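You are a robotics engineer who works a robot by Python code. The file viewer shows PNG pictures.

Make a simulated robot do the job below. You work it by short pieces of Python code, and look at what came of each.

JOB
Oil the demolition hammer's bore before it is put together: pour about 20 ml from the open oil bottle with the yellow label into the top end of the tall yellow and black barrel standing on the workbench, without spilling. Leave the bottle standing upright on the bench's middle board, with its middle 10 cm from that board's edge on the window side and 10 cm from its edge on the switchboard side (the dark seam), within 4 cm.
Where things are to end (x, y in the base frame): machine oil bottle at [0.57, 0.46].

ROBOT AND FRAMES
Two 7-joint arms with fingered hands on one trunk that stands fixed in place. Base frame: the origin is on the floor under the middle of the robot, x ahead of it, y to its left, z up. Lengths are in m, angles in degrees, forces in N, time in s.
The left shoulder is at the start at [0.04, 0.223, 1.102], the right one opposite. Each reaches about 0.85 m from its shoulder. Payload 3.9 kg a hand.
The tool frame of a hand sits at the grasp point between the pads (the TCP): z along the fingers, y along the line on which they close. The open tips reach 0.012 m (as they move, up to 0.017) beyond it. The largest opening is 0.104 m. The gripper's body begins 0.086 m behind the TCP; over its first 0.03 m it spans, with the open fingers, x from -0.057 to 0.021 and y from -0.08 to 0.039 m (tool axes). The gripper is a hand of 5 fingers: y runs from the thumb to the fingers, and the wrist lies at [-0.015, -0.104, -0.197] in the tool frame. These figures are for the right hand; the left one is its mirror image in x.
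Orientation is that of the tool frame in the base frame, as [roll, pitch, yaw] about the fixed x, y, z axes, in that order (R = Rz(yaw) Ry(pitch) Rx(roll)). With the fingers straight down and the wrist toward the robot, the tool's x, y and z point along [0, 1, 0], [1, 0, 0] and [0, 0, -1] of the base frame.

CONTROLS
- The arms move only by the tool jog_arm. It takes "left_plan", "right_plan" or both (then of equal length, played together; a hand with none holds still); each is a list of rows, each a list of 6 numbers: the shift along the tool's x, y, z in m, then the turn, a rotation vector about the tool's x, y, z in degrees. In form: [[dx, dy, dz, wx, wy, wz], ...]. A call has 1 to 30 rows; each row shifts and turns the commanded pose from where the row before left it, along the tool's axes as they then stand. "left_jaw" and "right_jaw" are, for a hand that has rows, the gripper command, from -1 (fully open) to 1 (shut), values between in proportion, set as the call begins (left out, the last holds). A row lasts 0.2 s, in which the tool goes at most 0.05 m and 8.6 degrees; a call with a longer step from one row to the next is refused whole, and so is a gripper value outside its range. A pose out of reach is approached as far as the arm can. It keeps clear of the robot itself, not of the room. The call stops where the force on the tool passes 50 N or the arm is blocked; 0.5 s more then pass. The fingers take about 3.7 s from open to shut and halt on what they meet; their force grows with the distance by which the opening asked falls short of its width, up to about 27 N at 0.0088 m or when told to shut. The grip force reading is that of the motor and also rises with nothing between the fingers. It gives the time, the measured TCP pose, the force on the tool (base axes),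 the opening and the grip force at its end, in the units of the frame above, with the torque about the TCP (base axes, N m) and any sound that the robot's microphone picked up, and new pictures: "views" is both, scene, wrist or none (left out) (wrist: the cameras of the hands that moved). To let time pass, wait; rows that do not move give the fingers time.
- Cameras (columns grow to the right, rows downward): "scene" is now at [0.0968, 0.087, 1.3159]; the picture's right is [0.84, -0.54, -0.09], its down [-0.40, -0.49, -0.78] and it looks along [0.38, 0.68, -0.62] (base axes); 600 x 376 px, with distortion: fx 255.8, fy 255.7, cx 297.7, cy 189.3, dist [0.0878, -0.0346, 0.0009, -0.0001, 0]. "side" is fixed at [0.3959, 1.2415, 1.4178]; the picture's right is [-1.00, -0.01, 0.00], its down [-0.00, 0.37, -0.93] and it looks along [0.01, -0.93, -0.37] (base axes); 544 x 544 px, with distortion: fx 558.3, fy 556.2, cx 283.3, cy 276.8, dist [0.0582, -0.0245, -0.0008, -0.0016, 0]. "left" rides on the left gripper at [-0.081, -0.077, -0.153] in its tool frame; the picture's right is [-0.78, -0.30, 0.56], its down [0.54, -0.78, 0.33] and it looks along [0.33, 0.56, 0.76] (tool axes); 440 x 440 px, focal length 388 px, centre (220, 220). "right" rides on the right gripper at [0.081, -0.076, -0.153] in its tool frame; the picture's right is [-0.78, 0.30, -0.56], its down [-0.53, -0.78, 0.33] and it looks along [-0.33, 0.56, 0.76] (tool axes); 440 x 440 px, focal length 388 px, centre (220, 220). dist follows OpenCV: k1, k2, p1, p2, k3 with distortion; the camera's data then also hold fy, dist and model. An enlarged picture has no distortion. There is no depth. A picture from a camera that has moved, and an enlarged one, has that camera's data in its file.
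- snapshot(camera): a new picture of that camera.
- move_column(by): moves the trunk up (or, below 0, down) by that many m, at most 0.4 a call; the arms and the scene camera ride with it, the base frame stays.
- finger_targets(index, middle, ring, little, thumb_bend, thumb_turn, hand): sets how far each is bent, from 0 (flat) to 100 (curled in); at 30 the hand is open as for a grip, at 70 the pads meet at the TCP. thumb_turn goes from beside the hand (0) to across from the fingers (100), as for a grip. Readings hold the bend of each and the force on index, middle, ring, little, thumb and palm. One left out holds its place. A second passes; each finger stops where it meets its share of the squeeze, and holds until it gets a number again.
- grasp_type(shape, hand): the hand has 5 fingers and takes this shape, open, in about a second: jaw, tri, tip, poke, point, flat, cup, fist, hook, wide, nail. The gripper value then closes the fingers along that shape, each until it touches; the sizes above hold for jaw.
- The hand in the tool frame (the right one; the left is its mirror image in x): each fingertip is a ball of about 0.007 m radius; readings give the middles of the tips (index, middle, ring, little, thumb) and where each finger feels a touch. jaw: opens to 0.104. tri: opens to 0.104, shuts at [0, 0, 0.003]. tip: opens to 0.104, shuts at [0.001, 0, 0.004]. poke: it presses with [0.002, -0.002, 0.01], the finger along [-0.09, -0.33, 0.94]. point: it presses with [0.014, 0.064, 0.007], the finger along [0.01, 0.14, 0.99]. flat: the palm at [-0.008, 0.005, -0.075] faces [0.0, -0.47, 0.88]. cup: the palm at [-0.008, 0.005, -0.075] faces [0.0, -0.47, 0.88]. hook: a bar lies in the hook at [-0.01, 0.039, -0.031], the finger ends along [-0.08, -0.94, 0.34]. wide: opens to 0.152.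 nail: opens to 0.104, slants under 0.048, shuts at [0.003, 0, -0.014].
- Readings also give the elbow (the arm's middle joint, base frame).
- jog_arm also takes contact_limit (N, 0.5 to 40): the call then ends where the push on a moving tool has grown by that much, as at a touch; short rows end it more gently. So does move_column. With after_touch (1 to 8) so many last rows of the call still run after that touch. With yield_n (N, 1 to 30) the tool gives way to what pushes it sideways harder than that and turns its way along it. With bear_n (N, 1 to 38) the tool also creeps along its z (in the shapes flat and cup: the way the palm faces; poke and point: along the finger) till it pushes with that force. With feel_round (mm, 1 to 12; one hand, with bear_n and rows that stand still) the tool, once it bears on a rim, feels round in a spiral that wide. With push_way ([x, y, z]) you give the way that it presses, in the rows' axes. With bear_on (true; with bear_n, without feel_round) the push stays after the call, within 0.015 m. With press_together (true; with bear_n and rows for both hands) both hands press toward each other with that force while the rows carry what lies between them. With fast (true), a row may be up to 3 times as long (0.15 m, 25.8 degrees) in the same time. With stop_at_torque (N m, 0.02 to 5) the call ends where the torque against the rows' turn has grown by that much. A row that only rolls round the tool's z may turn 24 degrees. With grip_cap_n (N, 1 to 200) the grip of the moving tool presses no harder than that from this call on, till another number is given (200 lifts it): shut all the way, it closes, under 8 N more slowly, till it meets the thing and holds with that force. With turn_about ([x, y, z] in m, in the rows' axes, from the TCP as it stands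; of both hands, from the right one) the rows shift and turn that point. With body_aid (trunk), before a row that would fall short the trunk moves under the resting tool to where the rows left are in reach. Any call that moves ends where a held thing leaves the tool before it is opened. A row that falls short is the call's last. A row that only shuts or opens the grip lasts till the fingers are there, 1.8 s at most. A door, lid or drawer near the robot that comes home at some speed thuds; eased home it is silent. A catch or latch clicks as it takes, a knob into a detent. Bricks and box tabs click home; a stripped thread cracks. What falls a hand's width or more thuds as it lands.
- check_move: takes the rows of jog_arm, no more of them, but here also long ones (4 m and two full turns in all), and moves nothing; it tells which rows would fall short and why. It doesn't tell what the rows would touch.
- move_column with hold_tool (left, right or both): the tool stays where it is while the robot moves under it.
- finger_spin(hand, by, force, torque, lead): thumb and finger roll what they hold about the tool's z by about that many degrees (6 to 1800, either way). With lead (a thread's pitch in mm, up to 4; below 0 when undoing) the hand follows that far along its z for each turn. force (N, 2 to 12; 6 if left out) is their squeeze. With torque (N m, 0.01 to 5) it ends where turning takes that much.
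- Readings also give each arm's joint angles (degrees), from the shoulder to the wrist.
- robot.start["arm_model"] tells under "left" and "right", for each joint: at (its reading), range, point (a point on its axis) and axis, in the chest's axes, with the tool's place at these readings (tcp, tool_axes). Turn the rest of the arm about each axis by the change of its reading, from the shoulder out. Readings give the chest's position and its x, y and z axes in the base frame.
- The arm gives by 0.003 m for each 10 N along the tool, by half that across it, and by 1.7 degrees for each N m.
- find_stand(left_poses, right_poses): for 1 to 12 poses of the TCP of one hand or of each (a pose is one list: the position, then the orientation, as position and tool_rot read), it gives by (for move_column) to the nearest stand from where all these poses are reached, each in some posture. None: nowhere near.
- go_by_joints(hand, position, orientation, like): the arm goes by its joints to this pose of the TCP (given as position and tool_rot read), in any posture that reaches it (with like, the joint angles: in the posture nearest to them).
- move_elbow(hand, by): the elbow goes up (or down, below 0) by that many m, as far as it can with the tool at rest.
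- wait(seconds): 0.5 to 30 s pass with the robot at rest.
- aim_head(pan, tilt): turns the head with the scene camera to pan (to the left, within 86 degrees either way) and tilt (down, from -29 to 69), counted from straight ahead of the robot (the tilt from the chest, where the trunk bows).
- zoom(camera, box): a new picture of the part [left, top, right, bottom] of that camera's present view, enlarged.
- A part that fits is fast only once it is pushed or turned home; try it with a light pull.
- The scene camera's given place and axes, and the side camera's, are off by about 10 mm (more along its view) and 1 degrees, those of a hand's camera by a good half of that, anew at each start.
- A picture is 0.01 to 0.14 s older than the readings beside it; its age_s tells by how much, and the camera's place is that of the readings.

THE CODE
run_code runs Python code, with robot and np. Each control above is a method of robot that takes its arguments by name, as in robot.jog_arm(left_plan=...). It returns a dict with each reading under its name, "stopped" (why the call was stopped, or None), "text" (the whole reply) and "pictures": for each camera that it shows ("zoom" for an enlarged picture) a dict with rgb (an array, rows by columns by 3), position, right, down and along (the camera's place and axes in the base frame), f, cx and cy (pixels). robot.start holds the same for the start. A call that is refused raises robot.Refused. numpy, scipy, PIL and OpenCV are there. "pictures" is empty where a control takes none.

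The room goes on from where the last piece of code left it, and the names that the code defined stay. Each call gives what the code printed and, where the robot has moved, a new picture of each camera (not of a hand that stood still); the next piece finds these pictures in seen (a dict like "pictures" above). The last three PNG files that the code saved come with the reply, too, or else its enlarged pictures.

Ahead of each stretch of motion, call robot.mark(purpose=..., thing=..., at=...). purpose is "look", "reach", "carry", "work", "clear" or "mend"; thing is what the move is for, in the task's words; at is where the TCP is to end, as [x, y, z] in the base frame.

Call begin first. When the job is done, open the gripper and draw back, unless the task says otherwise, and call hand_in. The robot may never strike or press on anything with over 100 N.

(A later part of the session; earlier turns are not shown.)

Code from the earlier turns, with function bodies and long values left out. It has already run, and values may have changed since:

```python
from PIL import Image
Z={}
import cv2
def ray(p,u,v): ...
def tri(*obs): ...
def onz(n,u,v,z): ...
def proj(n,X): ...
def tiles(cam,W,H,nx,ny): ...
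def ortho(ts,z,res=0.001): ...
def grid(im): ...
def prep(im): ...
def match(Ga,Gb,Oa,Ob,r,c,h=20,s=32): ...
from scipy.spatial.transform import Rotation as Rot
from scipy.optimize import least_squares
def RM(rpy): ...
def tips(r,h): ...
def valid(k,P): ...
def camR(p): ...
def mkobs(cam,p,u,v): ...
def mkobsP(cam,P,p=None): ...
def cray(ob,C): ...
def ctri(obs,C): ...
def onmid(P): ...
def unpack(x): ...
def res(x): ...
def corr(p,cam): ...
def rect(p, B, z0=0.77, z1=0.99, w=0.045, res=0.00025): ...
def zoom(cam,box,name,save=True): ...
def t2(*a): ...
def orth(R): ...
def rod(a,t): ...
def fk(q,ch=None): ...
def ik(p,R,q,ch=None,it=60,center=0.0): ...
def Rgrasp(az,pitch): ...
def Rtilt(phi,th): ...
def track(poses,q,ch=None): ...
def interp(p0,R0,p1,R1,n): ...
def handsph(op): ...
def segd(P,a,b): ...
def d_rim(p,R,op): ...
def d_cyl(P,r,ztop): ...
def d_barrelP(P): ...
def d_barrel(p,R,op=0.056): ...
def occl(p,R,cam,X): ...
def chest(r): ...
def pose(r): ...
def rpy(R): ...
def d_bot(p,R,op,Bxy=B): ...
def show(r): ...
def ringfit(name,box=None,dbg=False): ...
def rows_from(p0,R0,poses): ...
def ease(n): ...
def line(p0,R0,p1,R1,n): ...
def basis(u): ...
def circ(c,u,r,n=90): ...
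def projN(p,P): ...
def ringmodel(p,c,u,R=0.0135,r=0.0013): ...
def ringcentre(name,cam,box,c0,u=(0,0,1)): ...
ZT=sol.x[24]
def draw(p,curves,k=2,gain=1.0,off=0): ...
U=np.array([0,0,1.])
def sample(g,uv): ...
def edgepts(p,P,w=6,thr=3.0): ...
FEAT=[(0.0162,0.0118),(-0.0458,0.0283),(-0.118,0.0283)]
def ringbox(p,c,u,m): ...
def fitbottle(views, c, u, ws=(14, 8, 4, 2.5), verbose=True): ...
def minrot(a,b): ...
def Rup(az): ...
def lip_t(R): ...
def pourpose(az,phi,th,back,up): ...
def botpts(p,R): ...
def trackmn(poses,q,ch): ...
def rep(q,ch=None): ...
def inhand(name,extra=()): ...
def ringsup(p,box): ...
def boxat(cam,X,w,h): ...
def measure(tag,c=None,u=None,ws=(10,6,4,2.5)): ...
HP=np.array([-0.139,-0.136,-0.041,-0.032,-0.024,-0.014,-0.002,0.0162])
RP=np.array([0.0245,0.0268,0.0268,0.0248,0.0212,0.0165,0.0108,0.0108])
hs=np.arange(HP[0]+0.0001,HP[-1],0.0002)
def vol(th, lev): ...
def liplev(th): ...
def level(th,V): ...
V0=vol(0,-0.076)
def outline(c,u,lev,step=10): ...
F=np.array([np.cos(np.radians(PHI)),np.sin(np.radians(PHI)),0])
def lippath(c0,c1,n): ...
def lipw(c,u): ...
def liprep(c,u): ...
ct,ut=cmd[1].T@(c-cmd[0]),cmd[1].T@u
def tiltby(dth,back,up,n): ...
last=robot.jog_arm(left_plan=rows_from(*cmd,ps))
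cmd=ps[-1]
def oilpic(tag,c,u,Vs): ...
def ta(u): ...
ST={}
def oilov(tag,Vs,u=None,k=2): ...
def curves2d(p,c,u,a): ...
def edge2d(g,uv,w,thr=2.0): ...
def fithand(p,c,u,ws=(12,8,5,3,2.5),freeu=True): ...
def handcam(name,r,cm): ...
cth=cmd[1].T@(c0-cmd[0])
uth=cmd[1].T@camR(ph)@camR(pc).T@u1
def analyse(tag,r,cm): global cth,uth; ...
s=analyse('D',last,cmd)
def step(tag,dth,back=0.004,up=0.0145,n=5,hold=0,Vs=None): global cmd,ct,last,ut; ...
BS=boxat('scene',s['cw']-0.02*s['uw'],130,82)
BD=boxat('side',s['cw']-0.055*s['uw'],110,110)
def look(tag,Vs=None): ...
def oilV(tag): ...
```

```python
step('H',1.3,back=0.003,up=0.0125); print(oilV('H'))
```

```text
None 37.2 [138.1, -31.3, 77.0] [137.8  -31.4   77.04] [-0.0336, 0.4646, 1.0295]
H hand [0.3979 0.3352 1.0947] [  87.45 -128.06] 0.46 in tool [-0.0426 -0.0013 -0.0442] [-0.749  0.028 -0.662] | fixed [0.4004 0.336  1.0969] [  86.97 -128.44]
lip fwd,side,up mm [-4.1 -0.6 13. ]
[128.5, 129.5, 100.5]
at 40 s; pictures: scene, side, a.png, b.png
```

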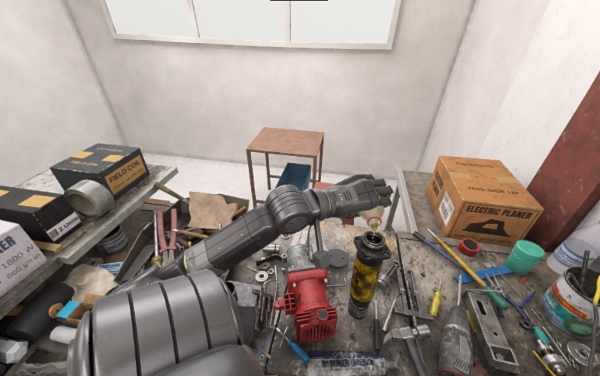

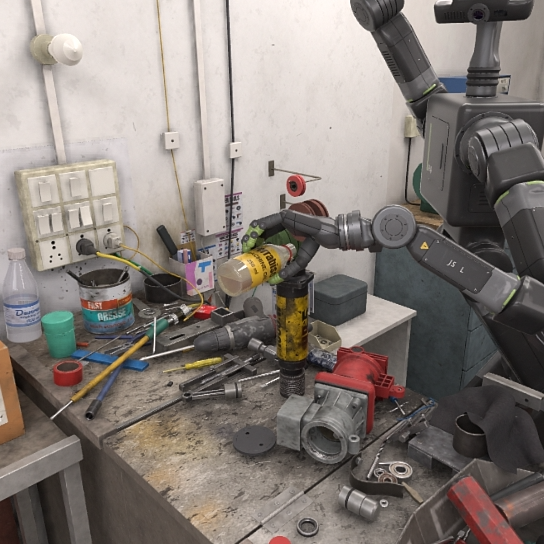

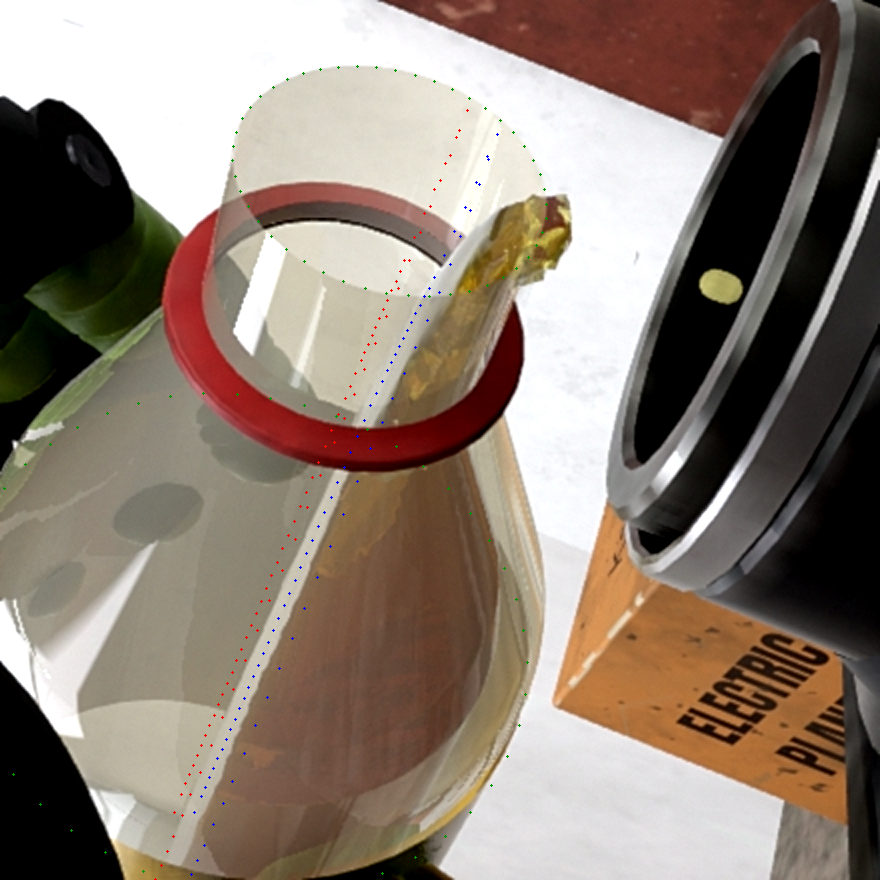

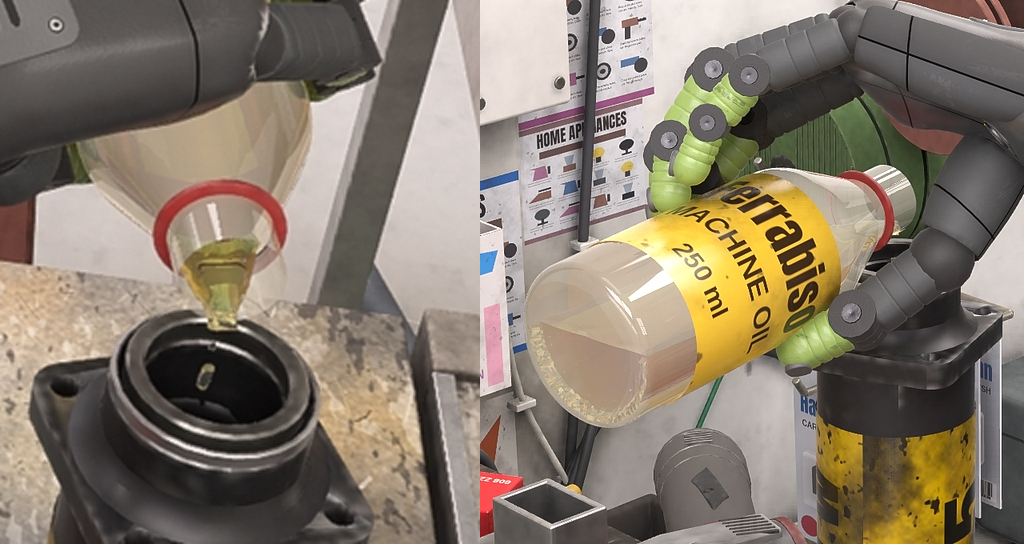

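```python
def quickV():
    zoom('left',[150,150,340,340],'Qo',False); ph=handcam('Qo',last,cmd); c,u=cmd[0]+cmd[1]@cth,cmd[1]@uth; th=ta(u)[0]
    g=cv2.GaussianBlur(ph['rgb'][...,1].astype(np.float32),(0,0),0.8)
    t=np.radians(th); up=U-u*u[2]; up/=np.linalg.norm(up); sd=np.cross(u,up); sd*=np.sign(sd@(ph['position']-c))
    L=np.linspace(level(th,100),level(th,145),91); out=[]
    for h0,h1 in [(-0.026,-0.012),(-0.042,-0.028)]:
        h=np.linspace(h0,h1,40); r=np.interp(h,HP,RP); d=(L[:,None]-h*np.cos(t))/np.sin(t); w=np.sqrt(np.maximum(r*r-d*d,0))
        pr=sample(g,projN(ph,c+h[None,:,None]*u+d[...,None]*up+w[...,None]*sd)).mean(1); out.append(vol(th,L[2:-2][(pr[4:]-pr[:-4]).argmax()]))
    return np.round(out,1)
hist=[]; added=False
for i in range(30):
    v=quickV(); hist.append(v.mean()); print(i,v,end='; ')
    if v.mean()<=119.0: break
    if not added and i>=2 and np.mean(hist[-2:])>121.0:
        ps=tiltby(0.4,0.003,0.0125,2); last=robot.jog_arm(left_plan=rows_from(*cmd,ps)); cmd=ps[-1]; added=True; print('+0.4',last['time'])
Image.fromarray(Z['Qo']['rgb']).save('c.png')
ps=tiltby(83.57-ta(cmd[1]@uth)[0],0.003,0.0135,4)
last=robot.jog_arm(left_plan=rows_from(*cmd,ps)); cmd=ps[-1]; print(last['stopped'],last['time'])
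last=robot.wait(seconds=1.5)
look('I'); print(oilV('I'),'baseline',oilV('E'))
```

```text
0 [120.2 121.2]; 1 [119.7 120.7]; 2 [119.2 120.7]; 3 [119.2 120.2]; 4 [118.7 120.2]; 5 [118.7 120.2]; 6 [118.2 119.7]; None 48.5
I hand [0.3982 0.3357 1.0948] [  83.57 -127.98] 0.38 in tool [-0.0425 -0.0013 -0.0443] [-0.7495  0.0291 -0.6614] | fixed [0.4006 0.3355 1.0968] [  83.07 -128.54]
lip fwd,side,up mm [-3.2 -0.1 14. ]
[121.5, 123.0, 128.5] baseline [138.0, 141.0, 130.0]
at 50 s; pictures: scene, left, side, c.png, a.png, b.png
```

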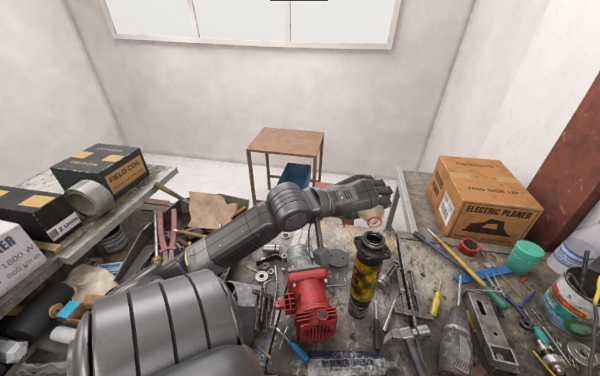

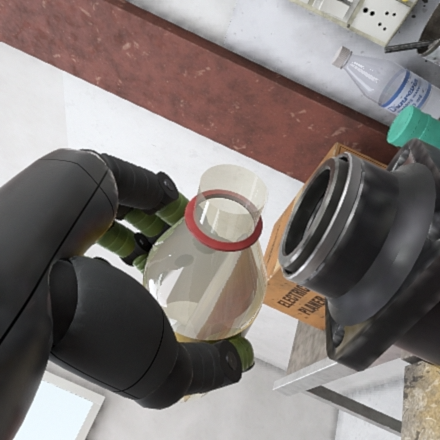

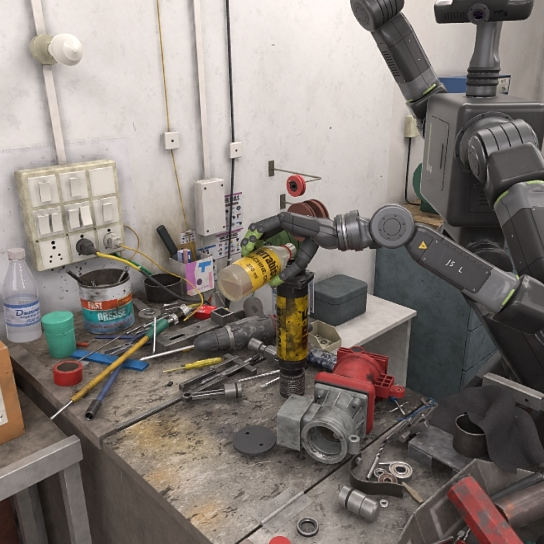

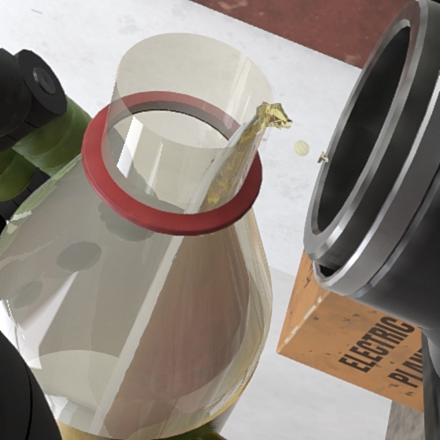

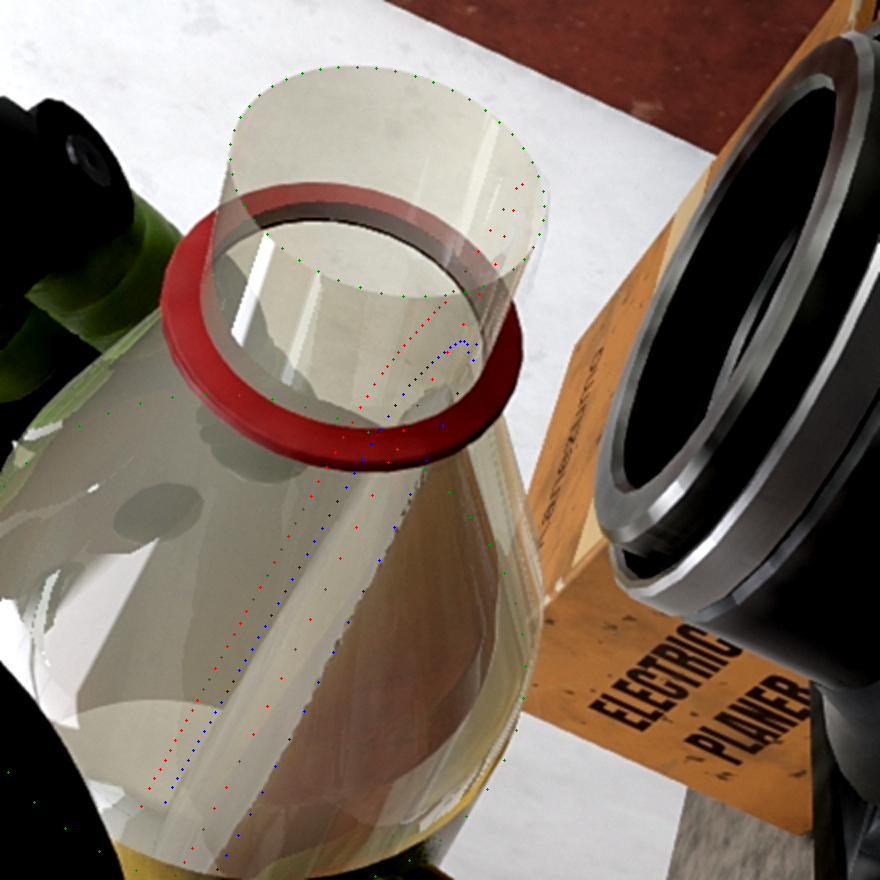

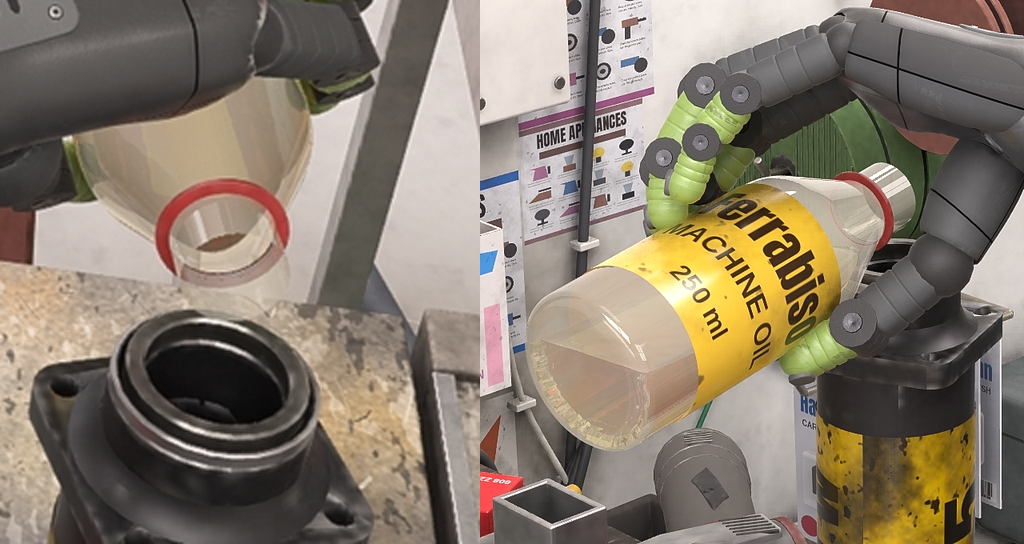

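```python
def crop(im,b,k,g=2.2,o=70):
    return np.clip((cv2.resize(im[b[1]:b[3],b[0]:b[2]],None,fx=k,fy=k,interpolation=cv2.INTER_CUBIC).astype(float)-o)*g,0,255).astype(np.uint8)
Image.fromarray(np.hstack([crop(Z[t+'o']['rgb'],[50,150,280,440],3,2.2,80) for t in 'EI'])).save('a.png')
ims=[]
for t in 'EI':
    s=ST[t]; th=ta(s['uw'])[0]
    cv=[(outline(s['cw'],s['uw'],level(th,V)),col) for V,col in zip([V0,V0-20],[(255,0,0),(0,0,255)])]
    ims.append(draw(corr(t+'d','side'),cv,4,2.5,100)[1040:1840,160:900])
Image.fromarray(np.hstack(ims)).save('b.png')
```

```text
at 50 s; pictures: a.png, b.png
```

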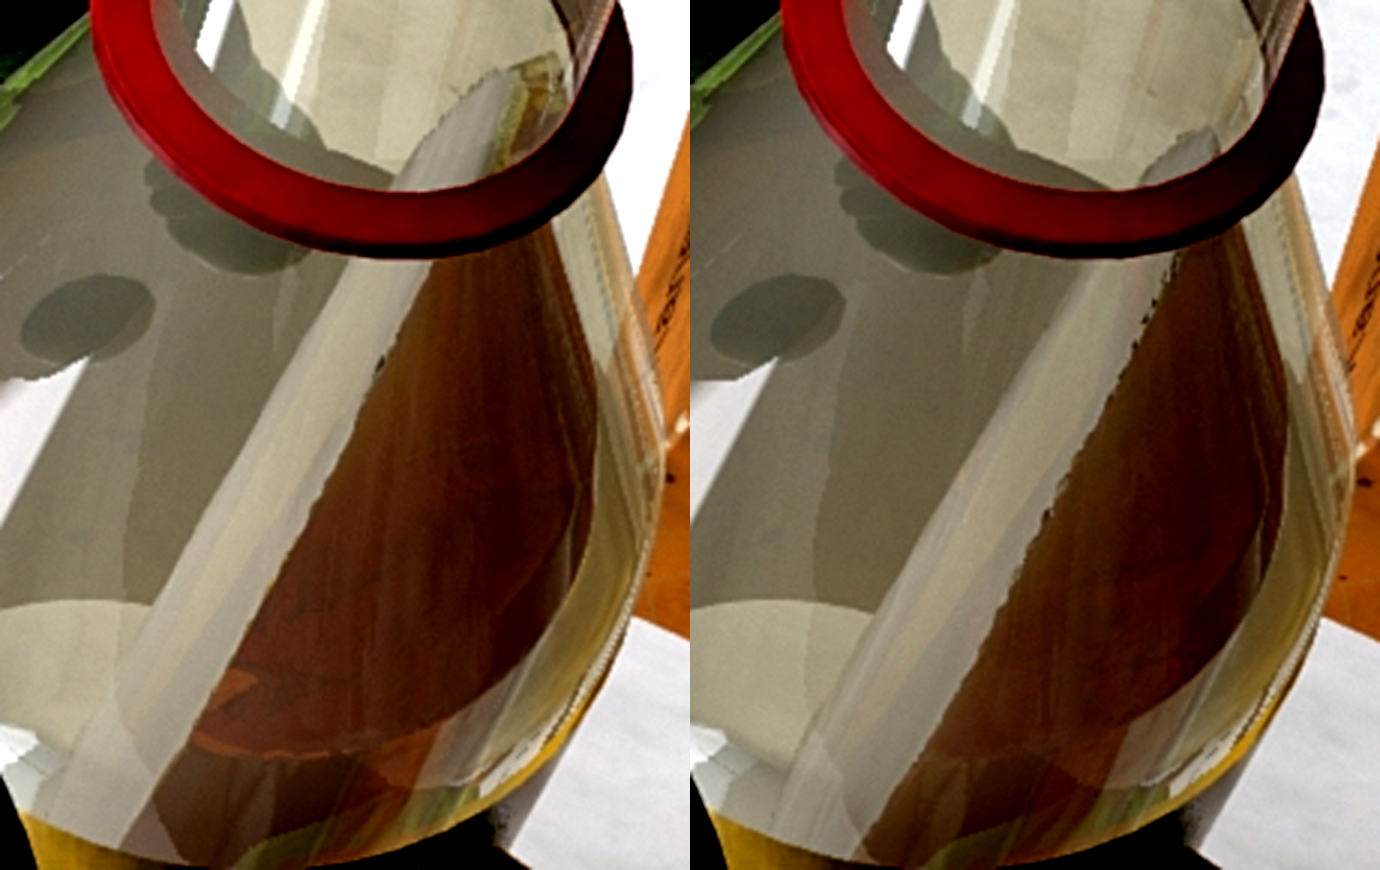

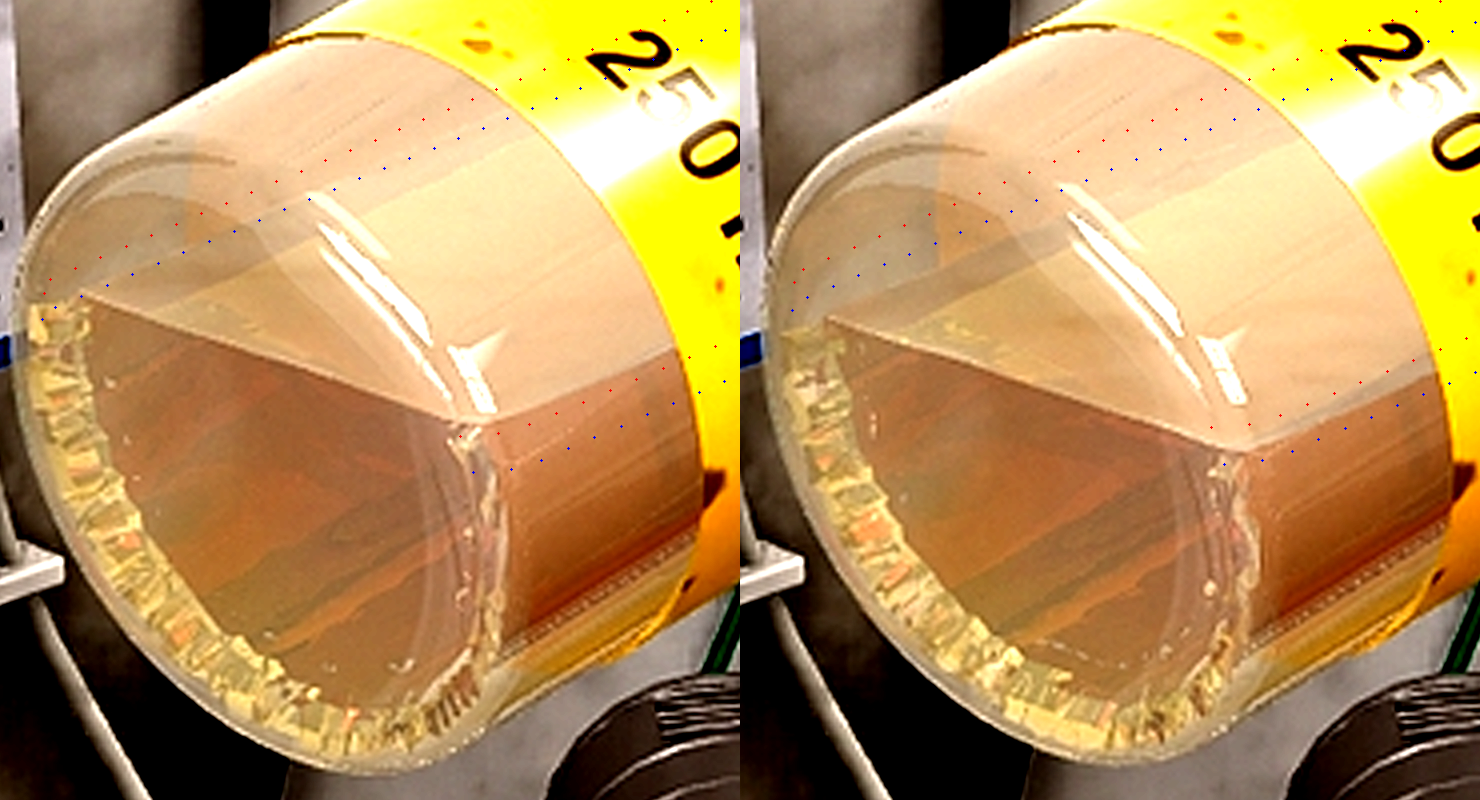

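```python
def hit_plane(p,uv,z): 
    o,d=ray(p,*uv); return o+d*(z-o[2])/d[2]
def hit_cyl(p,uv,c,u,r,near=True):
    o,d=ray(p,*uv); oo=o-c; oo=oo-u*(oo@u); dd=d-u*(d@u); A_=dd@dd;B_=oo@dd;D=B_**2-A_*(oo@oo-r*r)
    return o+d*(-B_+(-1 if near else 1)*np.sqrt(max(D,0)))/A_
def axdist(p,uv,c,u):
    o,d=ray(p,*uv); n=np.cross(d,u); n/=np.linalg.norm(n); t=np.linalg.lstsq(np.stack([d,-u],1),c-o,rcond=None)[0]; return abs((o-c)@n),t[1]
for t,off,near,far,sil in [('E',0,[(600,380),(660,355)],[(150,262),(230,226)],[(600,632),(680,590)]),('I',740,[(1340,413),(1400,388)],[(890,287),(970,251)],[(1345,623),(1425,582)])]:
    s=ST[t]; p=corr(t+'d','side'); f=lambda q:((q[0]-off+160)/4,(q[1]+1040)/4)
    for r in [0.024,0.025,0.026,0.0268]:
        print(t,r,[round((hit_cyl(p,f(q),s['cw'],s['uw'],r)[2]-s['cw'][2])*1000,1) for q in near],[round((hit_cyl(p,f(q),s['cw'],s['uw'],r,False)[2]-s['cw'][2])*1000,1) for q in far])
    print('sil',[np.round(axdist(p,f(q),s['cw'],s['uw']),4) for q in sil])
for t,off,near,far in [('E',0,[(430,265),(380,370),(320,500),(260,610),(200,720),(130,835)],[(480,85),(410,162),(345,265),(290,365),(215,500),(150,610)]),('I',690,[(1178,258),(1130,360),(1060,490),(1000,615),(950,725),(875,835)],[(1165,155),(1060,262),(995,365),(925,490),(870,605)])]:
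    s=ST[t]; p=handcam(t+'o',s['r'],s['cm']); c,u=s['ch'],s['uh']; f=lambda q:((q[0]-off)/3+50,q[1]/3+150)
    ST[t]['edges']=(p,[f(q) for q in near],[f(q) for q in far])
p=ST['E']['edges'][0]; c,u=ST['E']['ch'],ST['E']['uh']
silpts=[(q[0]/3+50,q[1]/3+150) for q in [(552,232),(575,310),(597,400),(597,480),(588,560),(560,620)]]
def prof(x): return np.array([-0.138,-0.135,x[1],x[2],0.0162]),np.array([x[0]-0.002,x[0],x[0],x[3],x[3]])
def raygap(p,uv,c,u,H,Rr):
    o,d=ray(p,*uv); P=o+np.outer(np.linspace(0.11,0.22,500),d)-c; h=P@u; return (np.linalg.norm(P-np.outer(h,u),axis=1)-np.interp(h,H,Rr)).min()
def rr(x):
    H,Rr=prof(x); r=[raygap(p,q,c,u,H,Rr) for q in silpts[:5]]
    for t,lev in zip('EI',x[4:6]):
        pp,ne,fa=ST[t]['edges']; cc,uu=ST[t]['ch'],ST[t]['uh']; th=np.arccos(uu[2]); up=U-uu*uu[2]; up/=np.linalg.norm(up); sd=np.cross(uu,up); sd*=np.sign(sd@(pp['position']-cc))
        h=np.linspace(-0.135,0.01,1500); rad=np.interp(h,H,Rr); d=(lev-h*np.cos(th))/np.sin(th); w=np.sqrt(np.maximum(rad**2-d*d,0))
        for sg,pts in((1,ne),(-1,fa)):
            uv=projN(pp,cc+np.outer(h,uu)+np.outer(d,up)+sg*np.outer(w,sd))[w>0]; o_=np.argsort(uv[:,1])
            r+=[(np.interp(q[1],uv[o_,1],uv[o_,0])-q[0])*0.15/pp['f'] for q in pts]
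    return np.array(r+[(x[3]-0.009)*0.3])*1000
ft=least_squares(rr,[0.025,-0.044,-0.003,0.009,-0.008,-0.011],x_scale=0.001,loss='soft_l1',f_scale=0.3); print(ft.x.round(4),ft.fun.round(1))
def vol2(th,lev,H,Rr):
    r=np.interp(hs,H,Rr,left=1e-6); t=np.radians(max(th,0.01)); d=np.clip((lev-hs*np.cos(t))/np.sin(t)/r,-1,1); return (r**2*(np.pi-np.arccos(d)+d*np.sqrt(1-d*d))).sum()*200
H,Rr=prof(ft.x); print([round(vol2(83.3,l,H,Rr),1) for l in ft.x[4:6]],vol2(0,-0.075,H,Rr))
```

```text
E 0.024 [np.float64(-8.7), np.float64(-8.6)] [np.float64(-9.0), np.float64(-8.8)]
E 0.025 [np.float64(-8.1), np.float64(-8.1)] [np.float64(-9.7), np.float64(-9.5)]
E 0.026 [np.float64(-7.6), np.float64(-7.6)] [np.float64(-10.3), np.float64(-10.1)]
E 0.0268 [np.float64(-7.2), np.float64(-7.2)] [np.float64(-10.8), np.float64(-10.6)]
sil [array([ 0.0257, -0.1194]), array([ 0.0263, -0.1102])]
I 0.024 [np.float64(-11.4), np.float64(-11.4)] [np.float64(-11.7), np.float64(-11.6)]
I 0.025 [np.float64(-10.8), np.float64(-10.9)] [np.float64(-12.4), np.float64(-12.2)]
I 0.026 [np.float64(-10.3), np.float64(-10.3)] [np.float64(-13.0), np.float64(-12.7)]
I 0.0268 [np.float64(-9.8), np.float64(-9.9)] [np.float64(-13.4), np.float64(-13.2)]
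sil [array([ 0.0255, -0.1198]), array([ 0.0262, -0.1106])]
[ 0.025  -0.0432  0.0001  0.009  -0.0083 -0.0109] [-0.4  0.2  0.8 -0.1 -0.6  0.1 -0.1 -0.4 -0.2  0.   0.4 -0.4  0.1  0.1  0.1  0.   0.2 -0.2 -0.3 -0.  -0.3 -0.7  0.2 -0.2  1.2  1.4  1.2  0.5  0. ]
[np.float64(116.7), np.float64(101.1)] 122.85885714122085
at 50 s; pictures: none, as the robot has not moved
```

```python
s=ST['I']; ct,ut=cmd[1].T@(s['cw']-cmd[0]),cmd[1].T@s['uw']
ps=tiltby(87.9-ta(cmd[1]@uth)[0],0.003,0.0125,7)
assert min(d_barrelP(botpts(*p)).min() for p in ps)>0.003
last=robot.jog_arm(left_plan=rows_from(*cmd,ps)); cmd=ps[-1]; print(last['stopped'],last['time'],last['left_tool_rot'],rpy(cmd[1]))
hist=[]; added=False
for i in range(30):
    v=quickV(); hist.append(v.mean()); print(i,v,end='; ')
    if i==1: Image.fromarray(Z['Qo']['rgb']).save('c.png')
    if v.mean()<=114.8: break
    if not added and i>=7 and np.mean(hist[-2:])>116.3:
        ps=tiltby(0.25,0.003,0.0125,2); last=robot.jog_arm(left_plan=rows_from(*cmd,ps)); cmd=ps[-1]; added=True; print('+0.25',last['time'])
ps=tiltby(81.56-ta(cmd[1]@uth)[0],0.003,0.0155,5); ps+=[ps[-1]]*5
last=robot.jog_arm(left_plan=rows_from(*cmd,ps)); cmd=ps[-1]; print(last['stopped'],last['time'])
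look('J'); print(oilV('J'),'baseline',oilV('D'))
```

```text
None 52.0 [137.8, -31.6, 77.3] [137.56739359 -31.79419361  77.16475765]
0 [116.2 117.7]; 1 [115.7 117.7]; 2 [115.7 117.2]; 3 [115.2 116.7]; 4 [114.7 116.2]; 5 [114.7 116.2]; 6 [114.7 116.2]; 7 [114.2 115.2]; None 58.8
J hand [0.3984 0.3358 1.0958] [  81.51 -128.11] 0.32 in tool [-0.0424 -0.0013 -0.0443] [-0.7481  0.0276 -0.663 ] | fixed [0.4001 0.3357 1.0978] [  81.26 -128.59]
lip fwd,side,up mm [-2.7 -0.6 15.6]
[119.5, 120.5, 134.0] baseline [139.0, 140.5, 135.5]
at 59 s; pictures: scene, side, c.png, a.png, b.png
```

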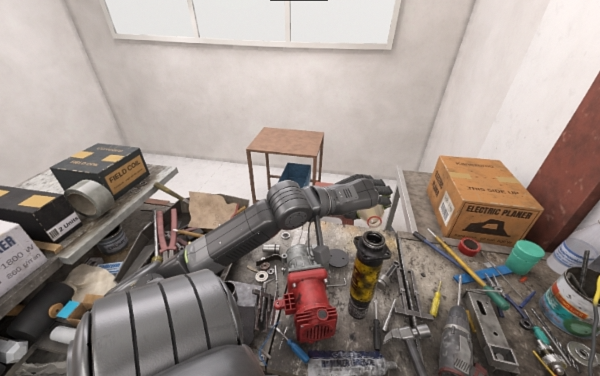

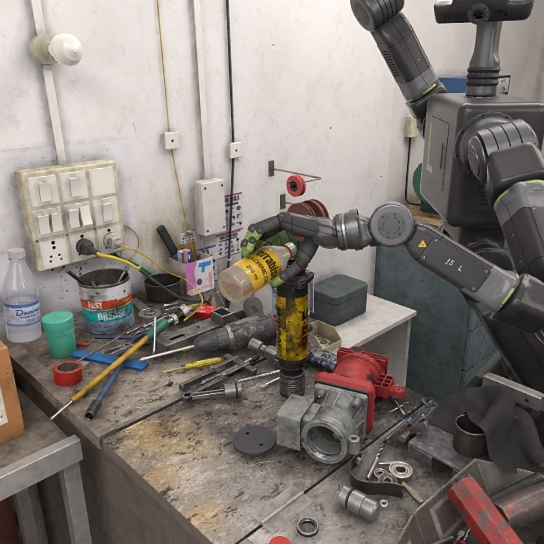

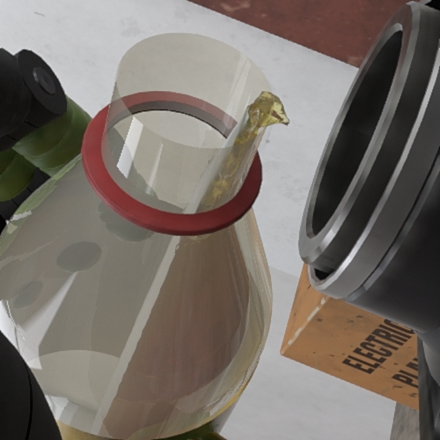

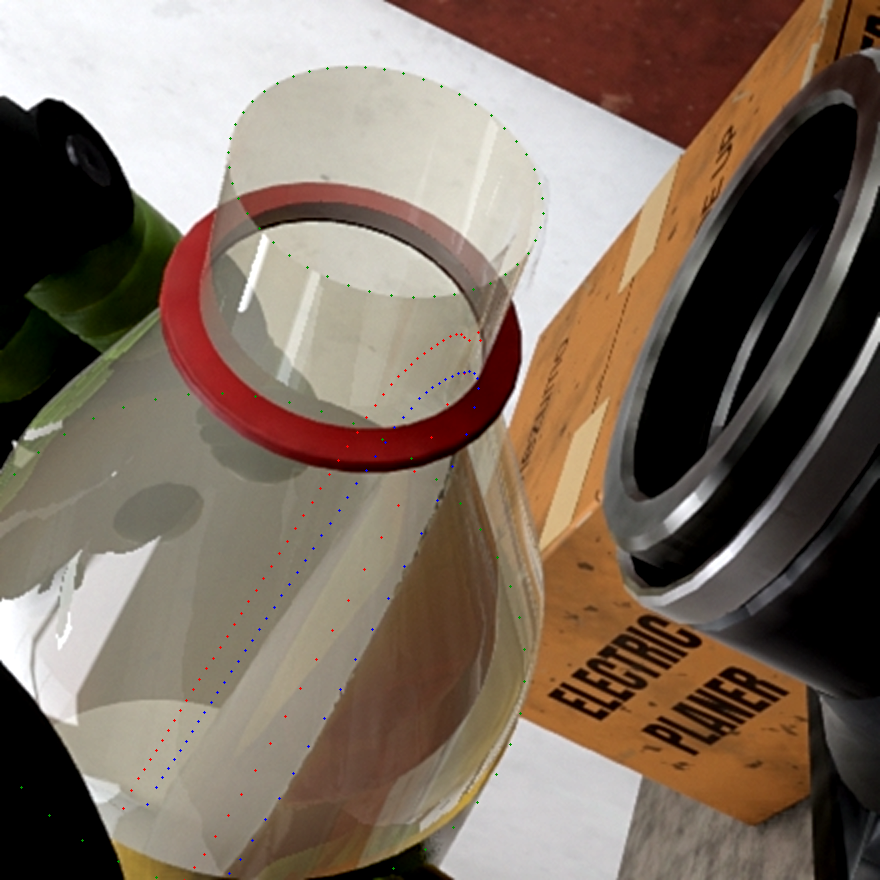

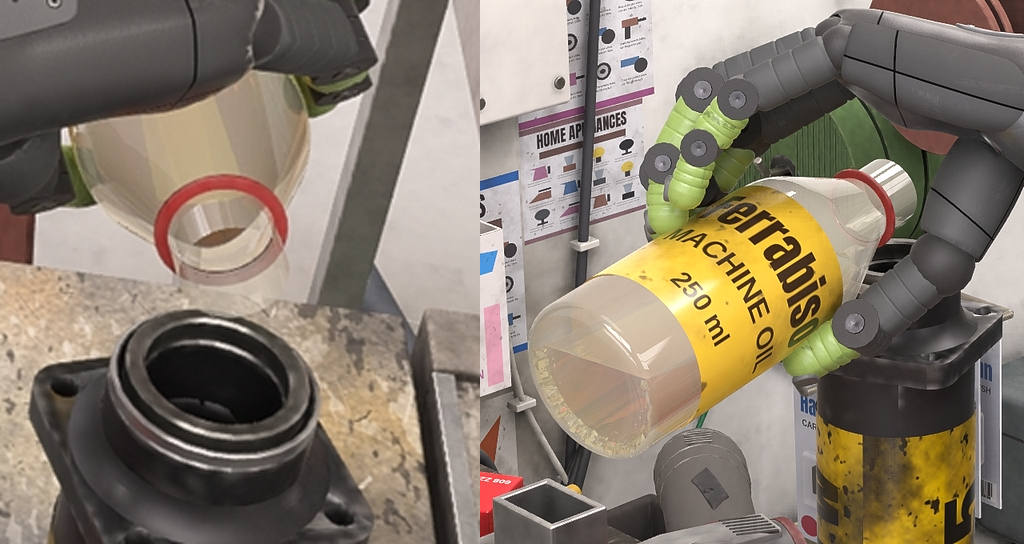

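```python
def sidelevel(t):
    s=ST[t]; p=corr(t+'d','side'); c,u=s['cw'],s['uw']; g=cv2.GaussianBlur(p['rgb'][...,1].astype(np.float32),(0,0),0.7)
    th=np.arccos(u[2]); up=U-u*u[2]; up/=np.linalg.norm(up); sd=np.cross(u,up); sd*=np.sign(sd@(p['position']-c))
    L=np.linspace(-0.022,0.0,221); h=np.linspace(-0.130,-0.118,20); d=(L[:,None]-h*np.cos(th))/np.sin(th); w=np.sqrt(np.maximum(0.0248**2-d*d,0))
    pr=sample(g,projN(p,c+h[None,:,None]*u+d[...,None]*up+w[...,None]*sd)).mean(1); l=L[3:-3][(pr[6:]-pr[:-6]).argmax()]
    return round(l*1000,1),round(vol2(np.degrees(th),l,H,Rr),1)
for t in 'DEFGHIJ': print(t,sidelevel(t),oilV(t)[:2])
s8=corr('s8','scene'); s7=corr('s7','scene')
e1=[onz(s7,513,178,ZT),onz(s8,0,38,ZT),onz(s8,450,100,ZT)]; e2=[onz(s8,452,101,ZT),onz(s8,474,280,ZT)]
print(e1,e2)
d1=(e1[-1]-e1[0])[:2]; d1/=np.linalg.norm(d1); n1=np.array([d1[1],-d1[0]]); print(d1,n1)
TG=e2[0][:2]-0.1*d1+0.1*n1; print('target from edges',TG)
s=ST['J']; ct,ut=cmd[1].T@(s['cw']-cmd[0]),cmd[1].T@(s['uw']+s['uh'])/2; ut/=np.linalg.norm(ut); print(ct,ut)
TG=np.array([0.567,0.461])
def placepose(az,h): R=Rup(az); return np.r_[TG,ZT+0.1411+h]-R@ct,R
CH2=chest(last); qn=np.array(last['left_joint angles'])
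def bez(P,s): return (1-s)**3*P[0]+3*s*(1-s)**2*P[1]+3*s*s*(1-s)*P[2]+s**3*P[3]
def backpath(az,n=22):
    p1,R1=placepose(az,0.025); P=[cmd[0],cmd[0]-0.09*F+[0.02,0,0.01],p1+[0,0,0.14],p1]; w=Rot.from_matrix(R1@cmd[1].T).as_rotvec()
    return [(bez(P,s),Rot.from_rotvec(w*np.sin(min(1,s/0.9)*np.pi/2)).as_matrix()@cmd[1]) for s in ease(n)]
for az in [-75,-60]:
    ps=backpath(az); Q=trackmn(ps+[placepose(az,0)],qn,CH2); print(az)
    for q in Q[[0,1,3,6,9,12,15,18,21,22]]: rep(q)
    print(fk(Q[-1][:7],CH2)[2][5])
```

```text
D (np.float64(-11.0), np.float64(118.7)) [139.0, 140.5]
E (np.float64(-8.3), np.float64(119.0)) [138.0, 141.0]
F (np.float64(-6.4), np.float64(118.2)) [137.0, 139.0]
G (np.float64(-5.0), np.float64(116.9)) [137.0, 137.5]
H (np.float64(-4.8), np.float64(109.1)) [128.5, 129.5]
I (np.float64(-11.1), np.float64(101.7)) [121.5, 123.0]
J (np.float64(-14.3), np.float64(97.4)) [119.5, 120.5]
[array([0.4796, 0.6915, 0.8007]), array([0.5199, 0.6544, 0.8007]), array([0.7129, 0.4628, 0.8007])] [array([0.7132, 0.4616, 0.8007]), array([0.6149, 0.3659, 0.8007])]
[ 0.71411184 -0.70003163] [-0.70003163 -0.71411184]
target from edges [0.57178565 0.46019198]
[-0.04126405  0.0011174  -0.04455117] [-0.7453916   0.02544478 -0.66614107]
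-75
[-15.  48.  26. 130.  48. -42. -13.   0.] tcp [0.444 0.384 1.085] el [-0.02  0.47  1.04] tilt 79.0 hand 34 bottle 13
[-12.  49.  25. 127.  50. -44. -11.   0.] tcp [0.45  0.389 1.085] el [-0.02  0.48  1.04] tilt 75.0 hand 39 bottle 20
[ -7.  52.  23. 121.  57. -47.  -6.   0.] tcp [0.466 0.402 1.085] el [0.01 0.49 1.05] tilt 65.0 hand 52 bottle 42
[  4.  56.  17. 108.  68. -52.   2.   0.] tcp [0.496 0.423 1.079] el [0.04 0.5  1.07] tilt 45.0 hand 76 bottle 76
[ 17.  55.   9.  91.  78. -58.   6.   0.] tcp [0.525 0.439 1.061] el [0.08 0.49 1.07] tilt 25.0 hand 100 bottle 108
[ 25.  51.   4.  76.  83. -62.   7.   0.] tcp [0.548 0.45  1.028] el [0.12 0.48 1.07] tilt 10.0 hand 121 bottle 134
[ 29.  47.   2.  64.  85. -63.   3.   0.] tcp [0.562 0.454 0.984] el [0.14 0.46 1.06] tilt 2.0 hand 134 bottle 150
[ 31.  43.   1.  55.  87. -61.  -5.   0.] tcp [0.568 0.455 0.938] el [0.15 0.45 1.05] tilt 0.0 hand 128 bottle 156
[ 31.  41.   1.  50.  87. -60. -11.   0.] tcp [0.569 0.455 0.906] el [0.16 0.44 1.05] tilt 0.0 hand 120 bottle 157
[ 32.  39.   2.  44.  88. -59. -16.   0.] tcp [0.569 0.456 0.881] el [0.16 0.43 1.04] tilt 0.0 hand 118 bottle 157
[0.42448546 0.57964836 0.99880916]
-60
[-14.  47.  26. 130.  47. -43. -13.   0.] tcp [0.444 0.384 1.085] el [-0.02  0.47  1.04] tilt 79.0 hand 33 bottle 12
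[-12.  48.  25. 128.  48. -44. -10.   0.] tcp [0.45  0.389 1.085] el [-0.02  0.47  1.04] tilt 75.0 hand 37 bottle 19
[ -6.  48.  24. 123.  51. -48.  -3.   0.] tcp [0.467 0.402 1.085] el [0.01 0.47 1.04] tilt 65.0 hand 49 bottle 42
[  4.  48.  20. 112.  56. -54.   9.   0.] tcp [0.496 0.423 1.079] el [0.05 0.47 1.04] tilt 45.0 hand 71 bottle 76
[ 13.  46.  16. 100.  60. -59.  19.   0.] tcp [0.525 0.44  1.061] el [0.08 0.46 1.04] tilt 25.0 hand 93 bottle 108
[ 18.  43.  14.  88.  63. -60.  24.   0.] tcp [0.549 0.45  1.028] el [0.1  0.45 1.03] tilt 10.0 hand 114 bottle 134
[ 20.  40.  13.  79.  65. -58.  23.   0.] tcp [0.563 0.455 0.984] el [0.12 0.44 1.02] tilt 2.0 hand 122 bottle 150
[ 20.  37.  12.  72.  66. -54.  17.   0.] tcp [0.569 0.456 0.938] el [0.12 0.42 1.01] tilt 0.0 hand 103 bottle 156
[ 20.  35.  12.  67.  68. -52.  12.   0.] tcp [0.57  0.456 0.906] el [0.12 0.42 1.01] tilt 0.0 hand 93 bottle 157
[ 21.  34.  12.  63.  70. -50.   7.   0.] tcp [0.57  0.456 0.881] el [0.13 0.41 1.  ] tilt 0.0 hand 90 bottle 157
[0.39864403 0.53876862 0.99880081]
at 59 s; pictures: none, as the robot has not moved
```

```python
TG=np.array([0.571,0.460]); AZP=-72
ps=backpath(AZP,20)
assert min(min(d_barrelP(botpts(*p)).min(),d_barrel(*p)) for p in ps)>0.008
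robot.mark(purpose='carry',thing='machine oil bottle',at=placepose(AZP,0)[0].tolist())
rows=rows_from(*cmd,ps); print(np.linalg.norm(np.array(rows)[:,3:],axis=1).max(),robot.check_move(left_plan=rows)['text'][:40])
last=robot.jog_arm(left_plan=rows); cmd=ps[-1]; show(last); print(cmd[0],rpy(cmd[1]))
c0=cmd[0]+cmd[1]@ct
zoom('left',[110,150,330,370],'Kl',False); zoom('scene',boxat('scene',c0-0.03*U,100,62),'Ks',False); zoom('side',boxat('side',c0-0.07*U,130,130),'Kd',False)
s=analyse('K',last,cmd)
def viewfit(tag):
    s=ST[tag]; cv=lambda c,u:[(circ(c+u*h,u,r,48),(0,0,255)) for h,r in FEAT+[(0,0.0148),(-0.141,0.026)]]
    ims=[draw(handcam(tag+'l',s['r'],s['cm']),cv(s['ch'],s['uh']),1),draw(corr(tag+'s','scene'),cv(s['cw'],s['uw']),1),draw(corr(tag+'d','side'),cv(s['cw'],s['uw']),1)]
    Image.fromarray(np.hstack([np.pad(i,((0,544-i.shape[0]),(0,0),(0,0))) for i in ims])).save('m.png')
viewfit('K')
```

```text
7.797650705131407 every row is in reach
left fingertips at
stopped None
time: 64.2
left_position: [0.5729, 0.4546, 0.9069]
left_tool_rot: [177.7, 47.9, 106.2]
left_force: [0.6, -0.1, -1.3]
left_ft_torque: [-0.01, -0.02, 0.0]
left_opening: 0.0431
left_grip_force: 20.0
left_shape: jaw
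left_bend: [54.0, 52.0, 54.0, 58.0, 55.0, 99.0]
left_finger forces: [10.6, 7.2, 1.9, 0.0, 20.5, 0.0]
left_fingertips: [[-0.0075, 0.0287, 0.0032], [0.0102, 0.0306, 0.0041], [0.028, 0.0291, 0.0002], [0.0429, 0.0251, -0.0122], [-0.002, -0.0318, 0.0034]]
left_touch: [[-0.0047, 0.024, 0.0017], [0.011, 0.0255, 0.0042], [0.0256, 0.0242, 0.0018], -, [-0.0014, -0.0267, 0.0029]]
left_joint angles: [29.0, 39.6, 3.7, 54.2, 82.9, -57.8, -5.3]
left_elbow: [0.1525, 0.4323, 1.0358]
left joints allow a turn about the tool's z of: [30.0, -100.0]
trunk travel left (down, up): [-0.361, 0.03]
chest position: [-0.0275, 0.0033, 1.2476]
chest axes: [[1.0, 0.0, -0.005], [0.0, 1.0, -0.0024], [0.005, 0.0024, 1.0]]
[0.57316086 0.45468473 0.90633265] [177.81252059  48.1927455  106.28266356]
K hand [0.5688 0.4583 0.9676] [  0.35 -52.99] 0.34 in tool [-0.0425 -0.0015 -0.0444] [-0.7492  0.0274 -0.6618] | fixed [0.5694 0.4578 0.9666] [  0.42 172.42]
lip fwd,side,up mm [-216.4   40.1  -90.3]
at 64 s; pictures: scene, left, side, m.png
```

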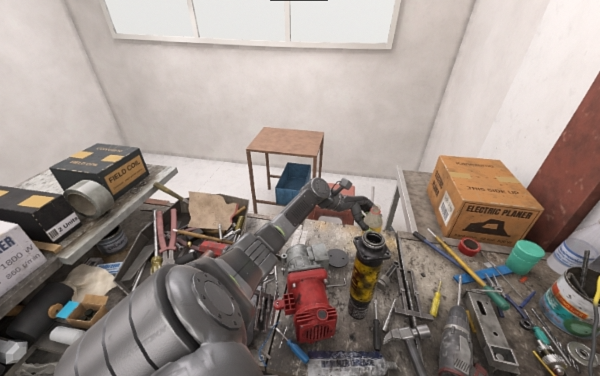

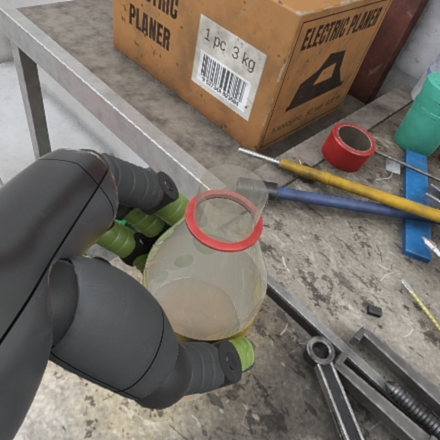

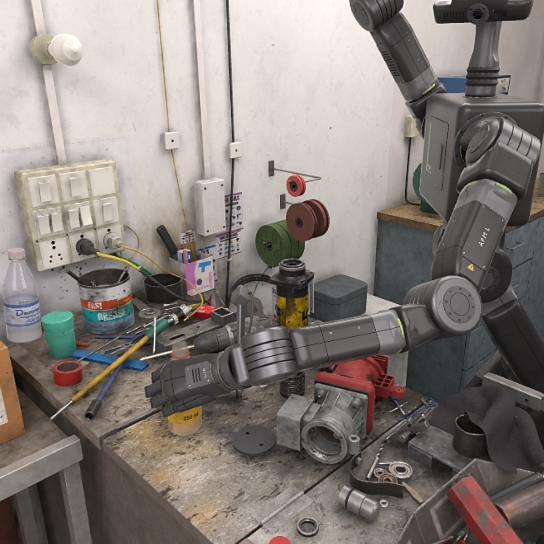

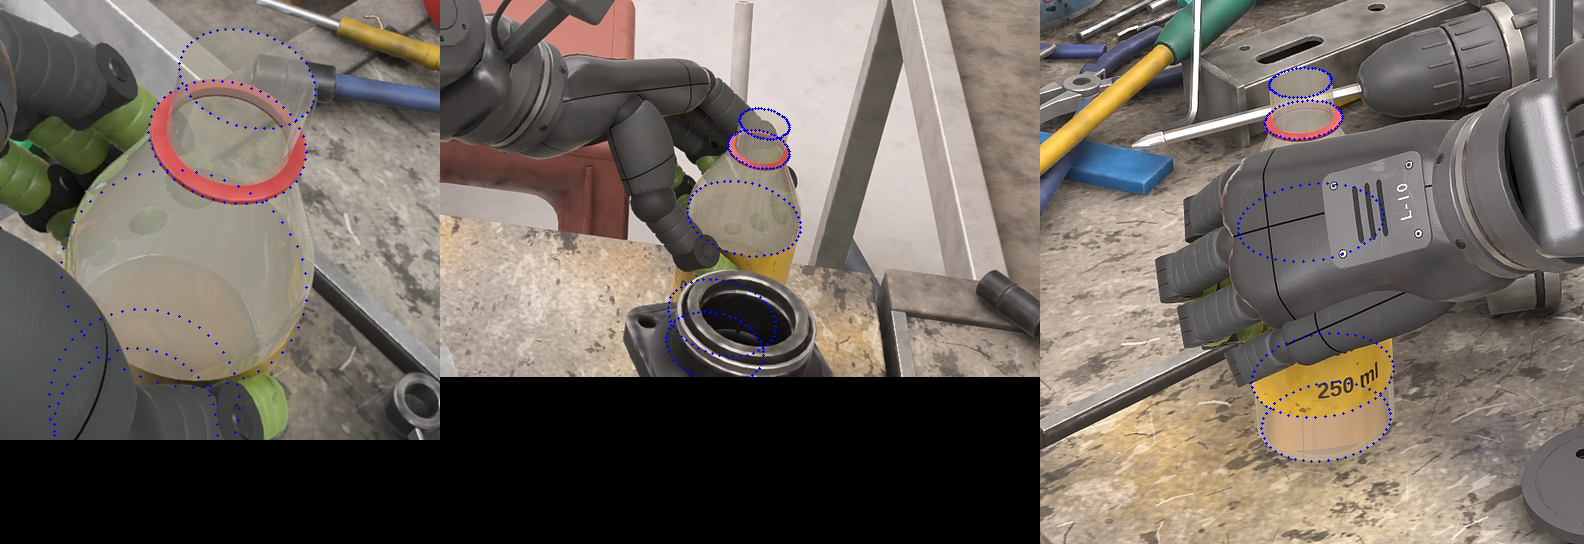

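```python
ps=[(cmd[0]+np.array([0.001*min(1,d/0.02),0.0015*min(1,d/0.02),-d]),cmd[1]) for d in [0.005,0.010,0.015,0.019,0.022,0.024,0.0255,0.0265]]
last=robot.jog_arm(left_plan=rows_from(*cmd,ps),contact_limit=3); show(last)
cmd=ps[-1] if last['stopped'] is None else (np.array(last['left_position']),cmd[1])
c0=cmd[0]+cmd[1]@ct
BS2=boxat('scene',c0-0.03*U,100,62); BD2=boxat('side',c0-0.07*U,130,130)
zoom('left',[110,150,330,370],'Ll',False); zoom('scene',BS2,'Ls',False); zoom('side',BD2,'Ld',False)
s=analyse('L',last,cmd); viewfit('L')
```

```text
stopped None
time: 66.0
left_position: [0.5743, 0.4567, 0.8819]
left_tool_rot: [177.5, 47.9, 106.1]
left_force: [0.1, 0.3, 2.0]
left_ft_torque: [0.0, 0.01, -0.03]
left_opening: 0.0431
left_grip_force: 20.1
left_shape: jaw
left_bend: [54.0, 52.0, 54.0, 58.0, 55.0, 99.0]
left_finger forces: [10.9, 7.4, 1.8, 0.0, 20.7, 0.1]
left_fingertips: [[-0.0075, 0.0287, 0.0032], [0.0102, 0.0306, 0.0041], [0.0275, 0.0279, 0.0001], [0.0429, 0.0251, -0.0122], [-0.0035, -0.0314, 0.0029]]
left_touch: [[-0.006, 0.0257, 0.002], [0.0111, 0.0261, 0.0038], [0.0261, 0.0242, 0.002], -, [-0.0024, -0.0266, 0.0034]]
left_joint angles: [30.7, 37.9, 4.0, 47.9, 83.9, -57.1, -11.5]
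left_elbow: [0.1585, 0.4275, 1.035]
left joints allow a turn about the tool's z of: [20.0, -90.0]
trunk travel left (down, up): [-0.361, 0.03]
chest position: [-0.0278, 0.003, 1.2476]
chest axes: [[1.0, 0.0, -0.0048], [0.0, 1.0, -0.0021], [0.0048, 0.0021, 1.0]]
L hand [0.5703 0.4598 0.9414] [  0.75 -13.83] 0.28 in tool [-0.0428 -0.001  -0.0445] [-0.7497  0.0366 -0.6608] | fixed [0.5714 0.4607 0.9428] [  0.12 171.85]
lip fwd,side,up mm [-220.1   39.8 -114. ]
at 66 s; pictures: scene, left, side, m.png
```

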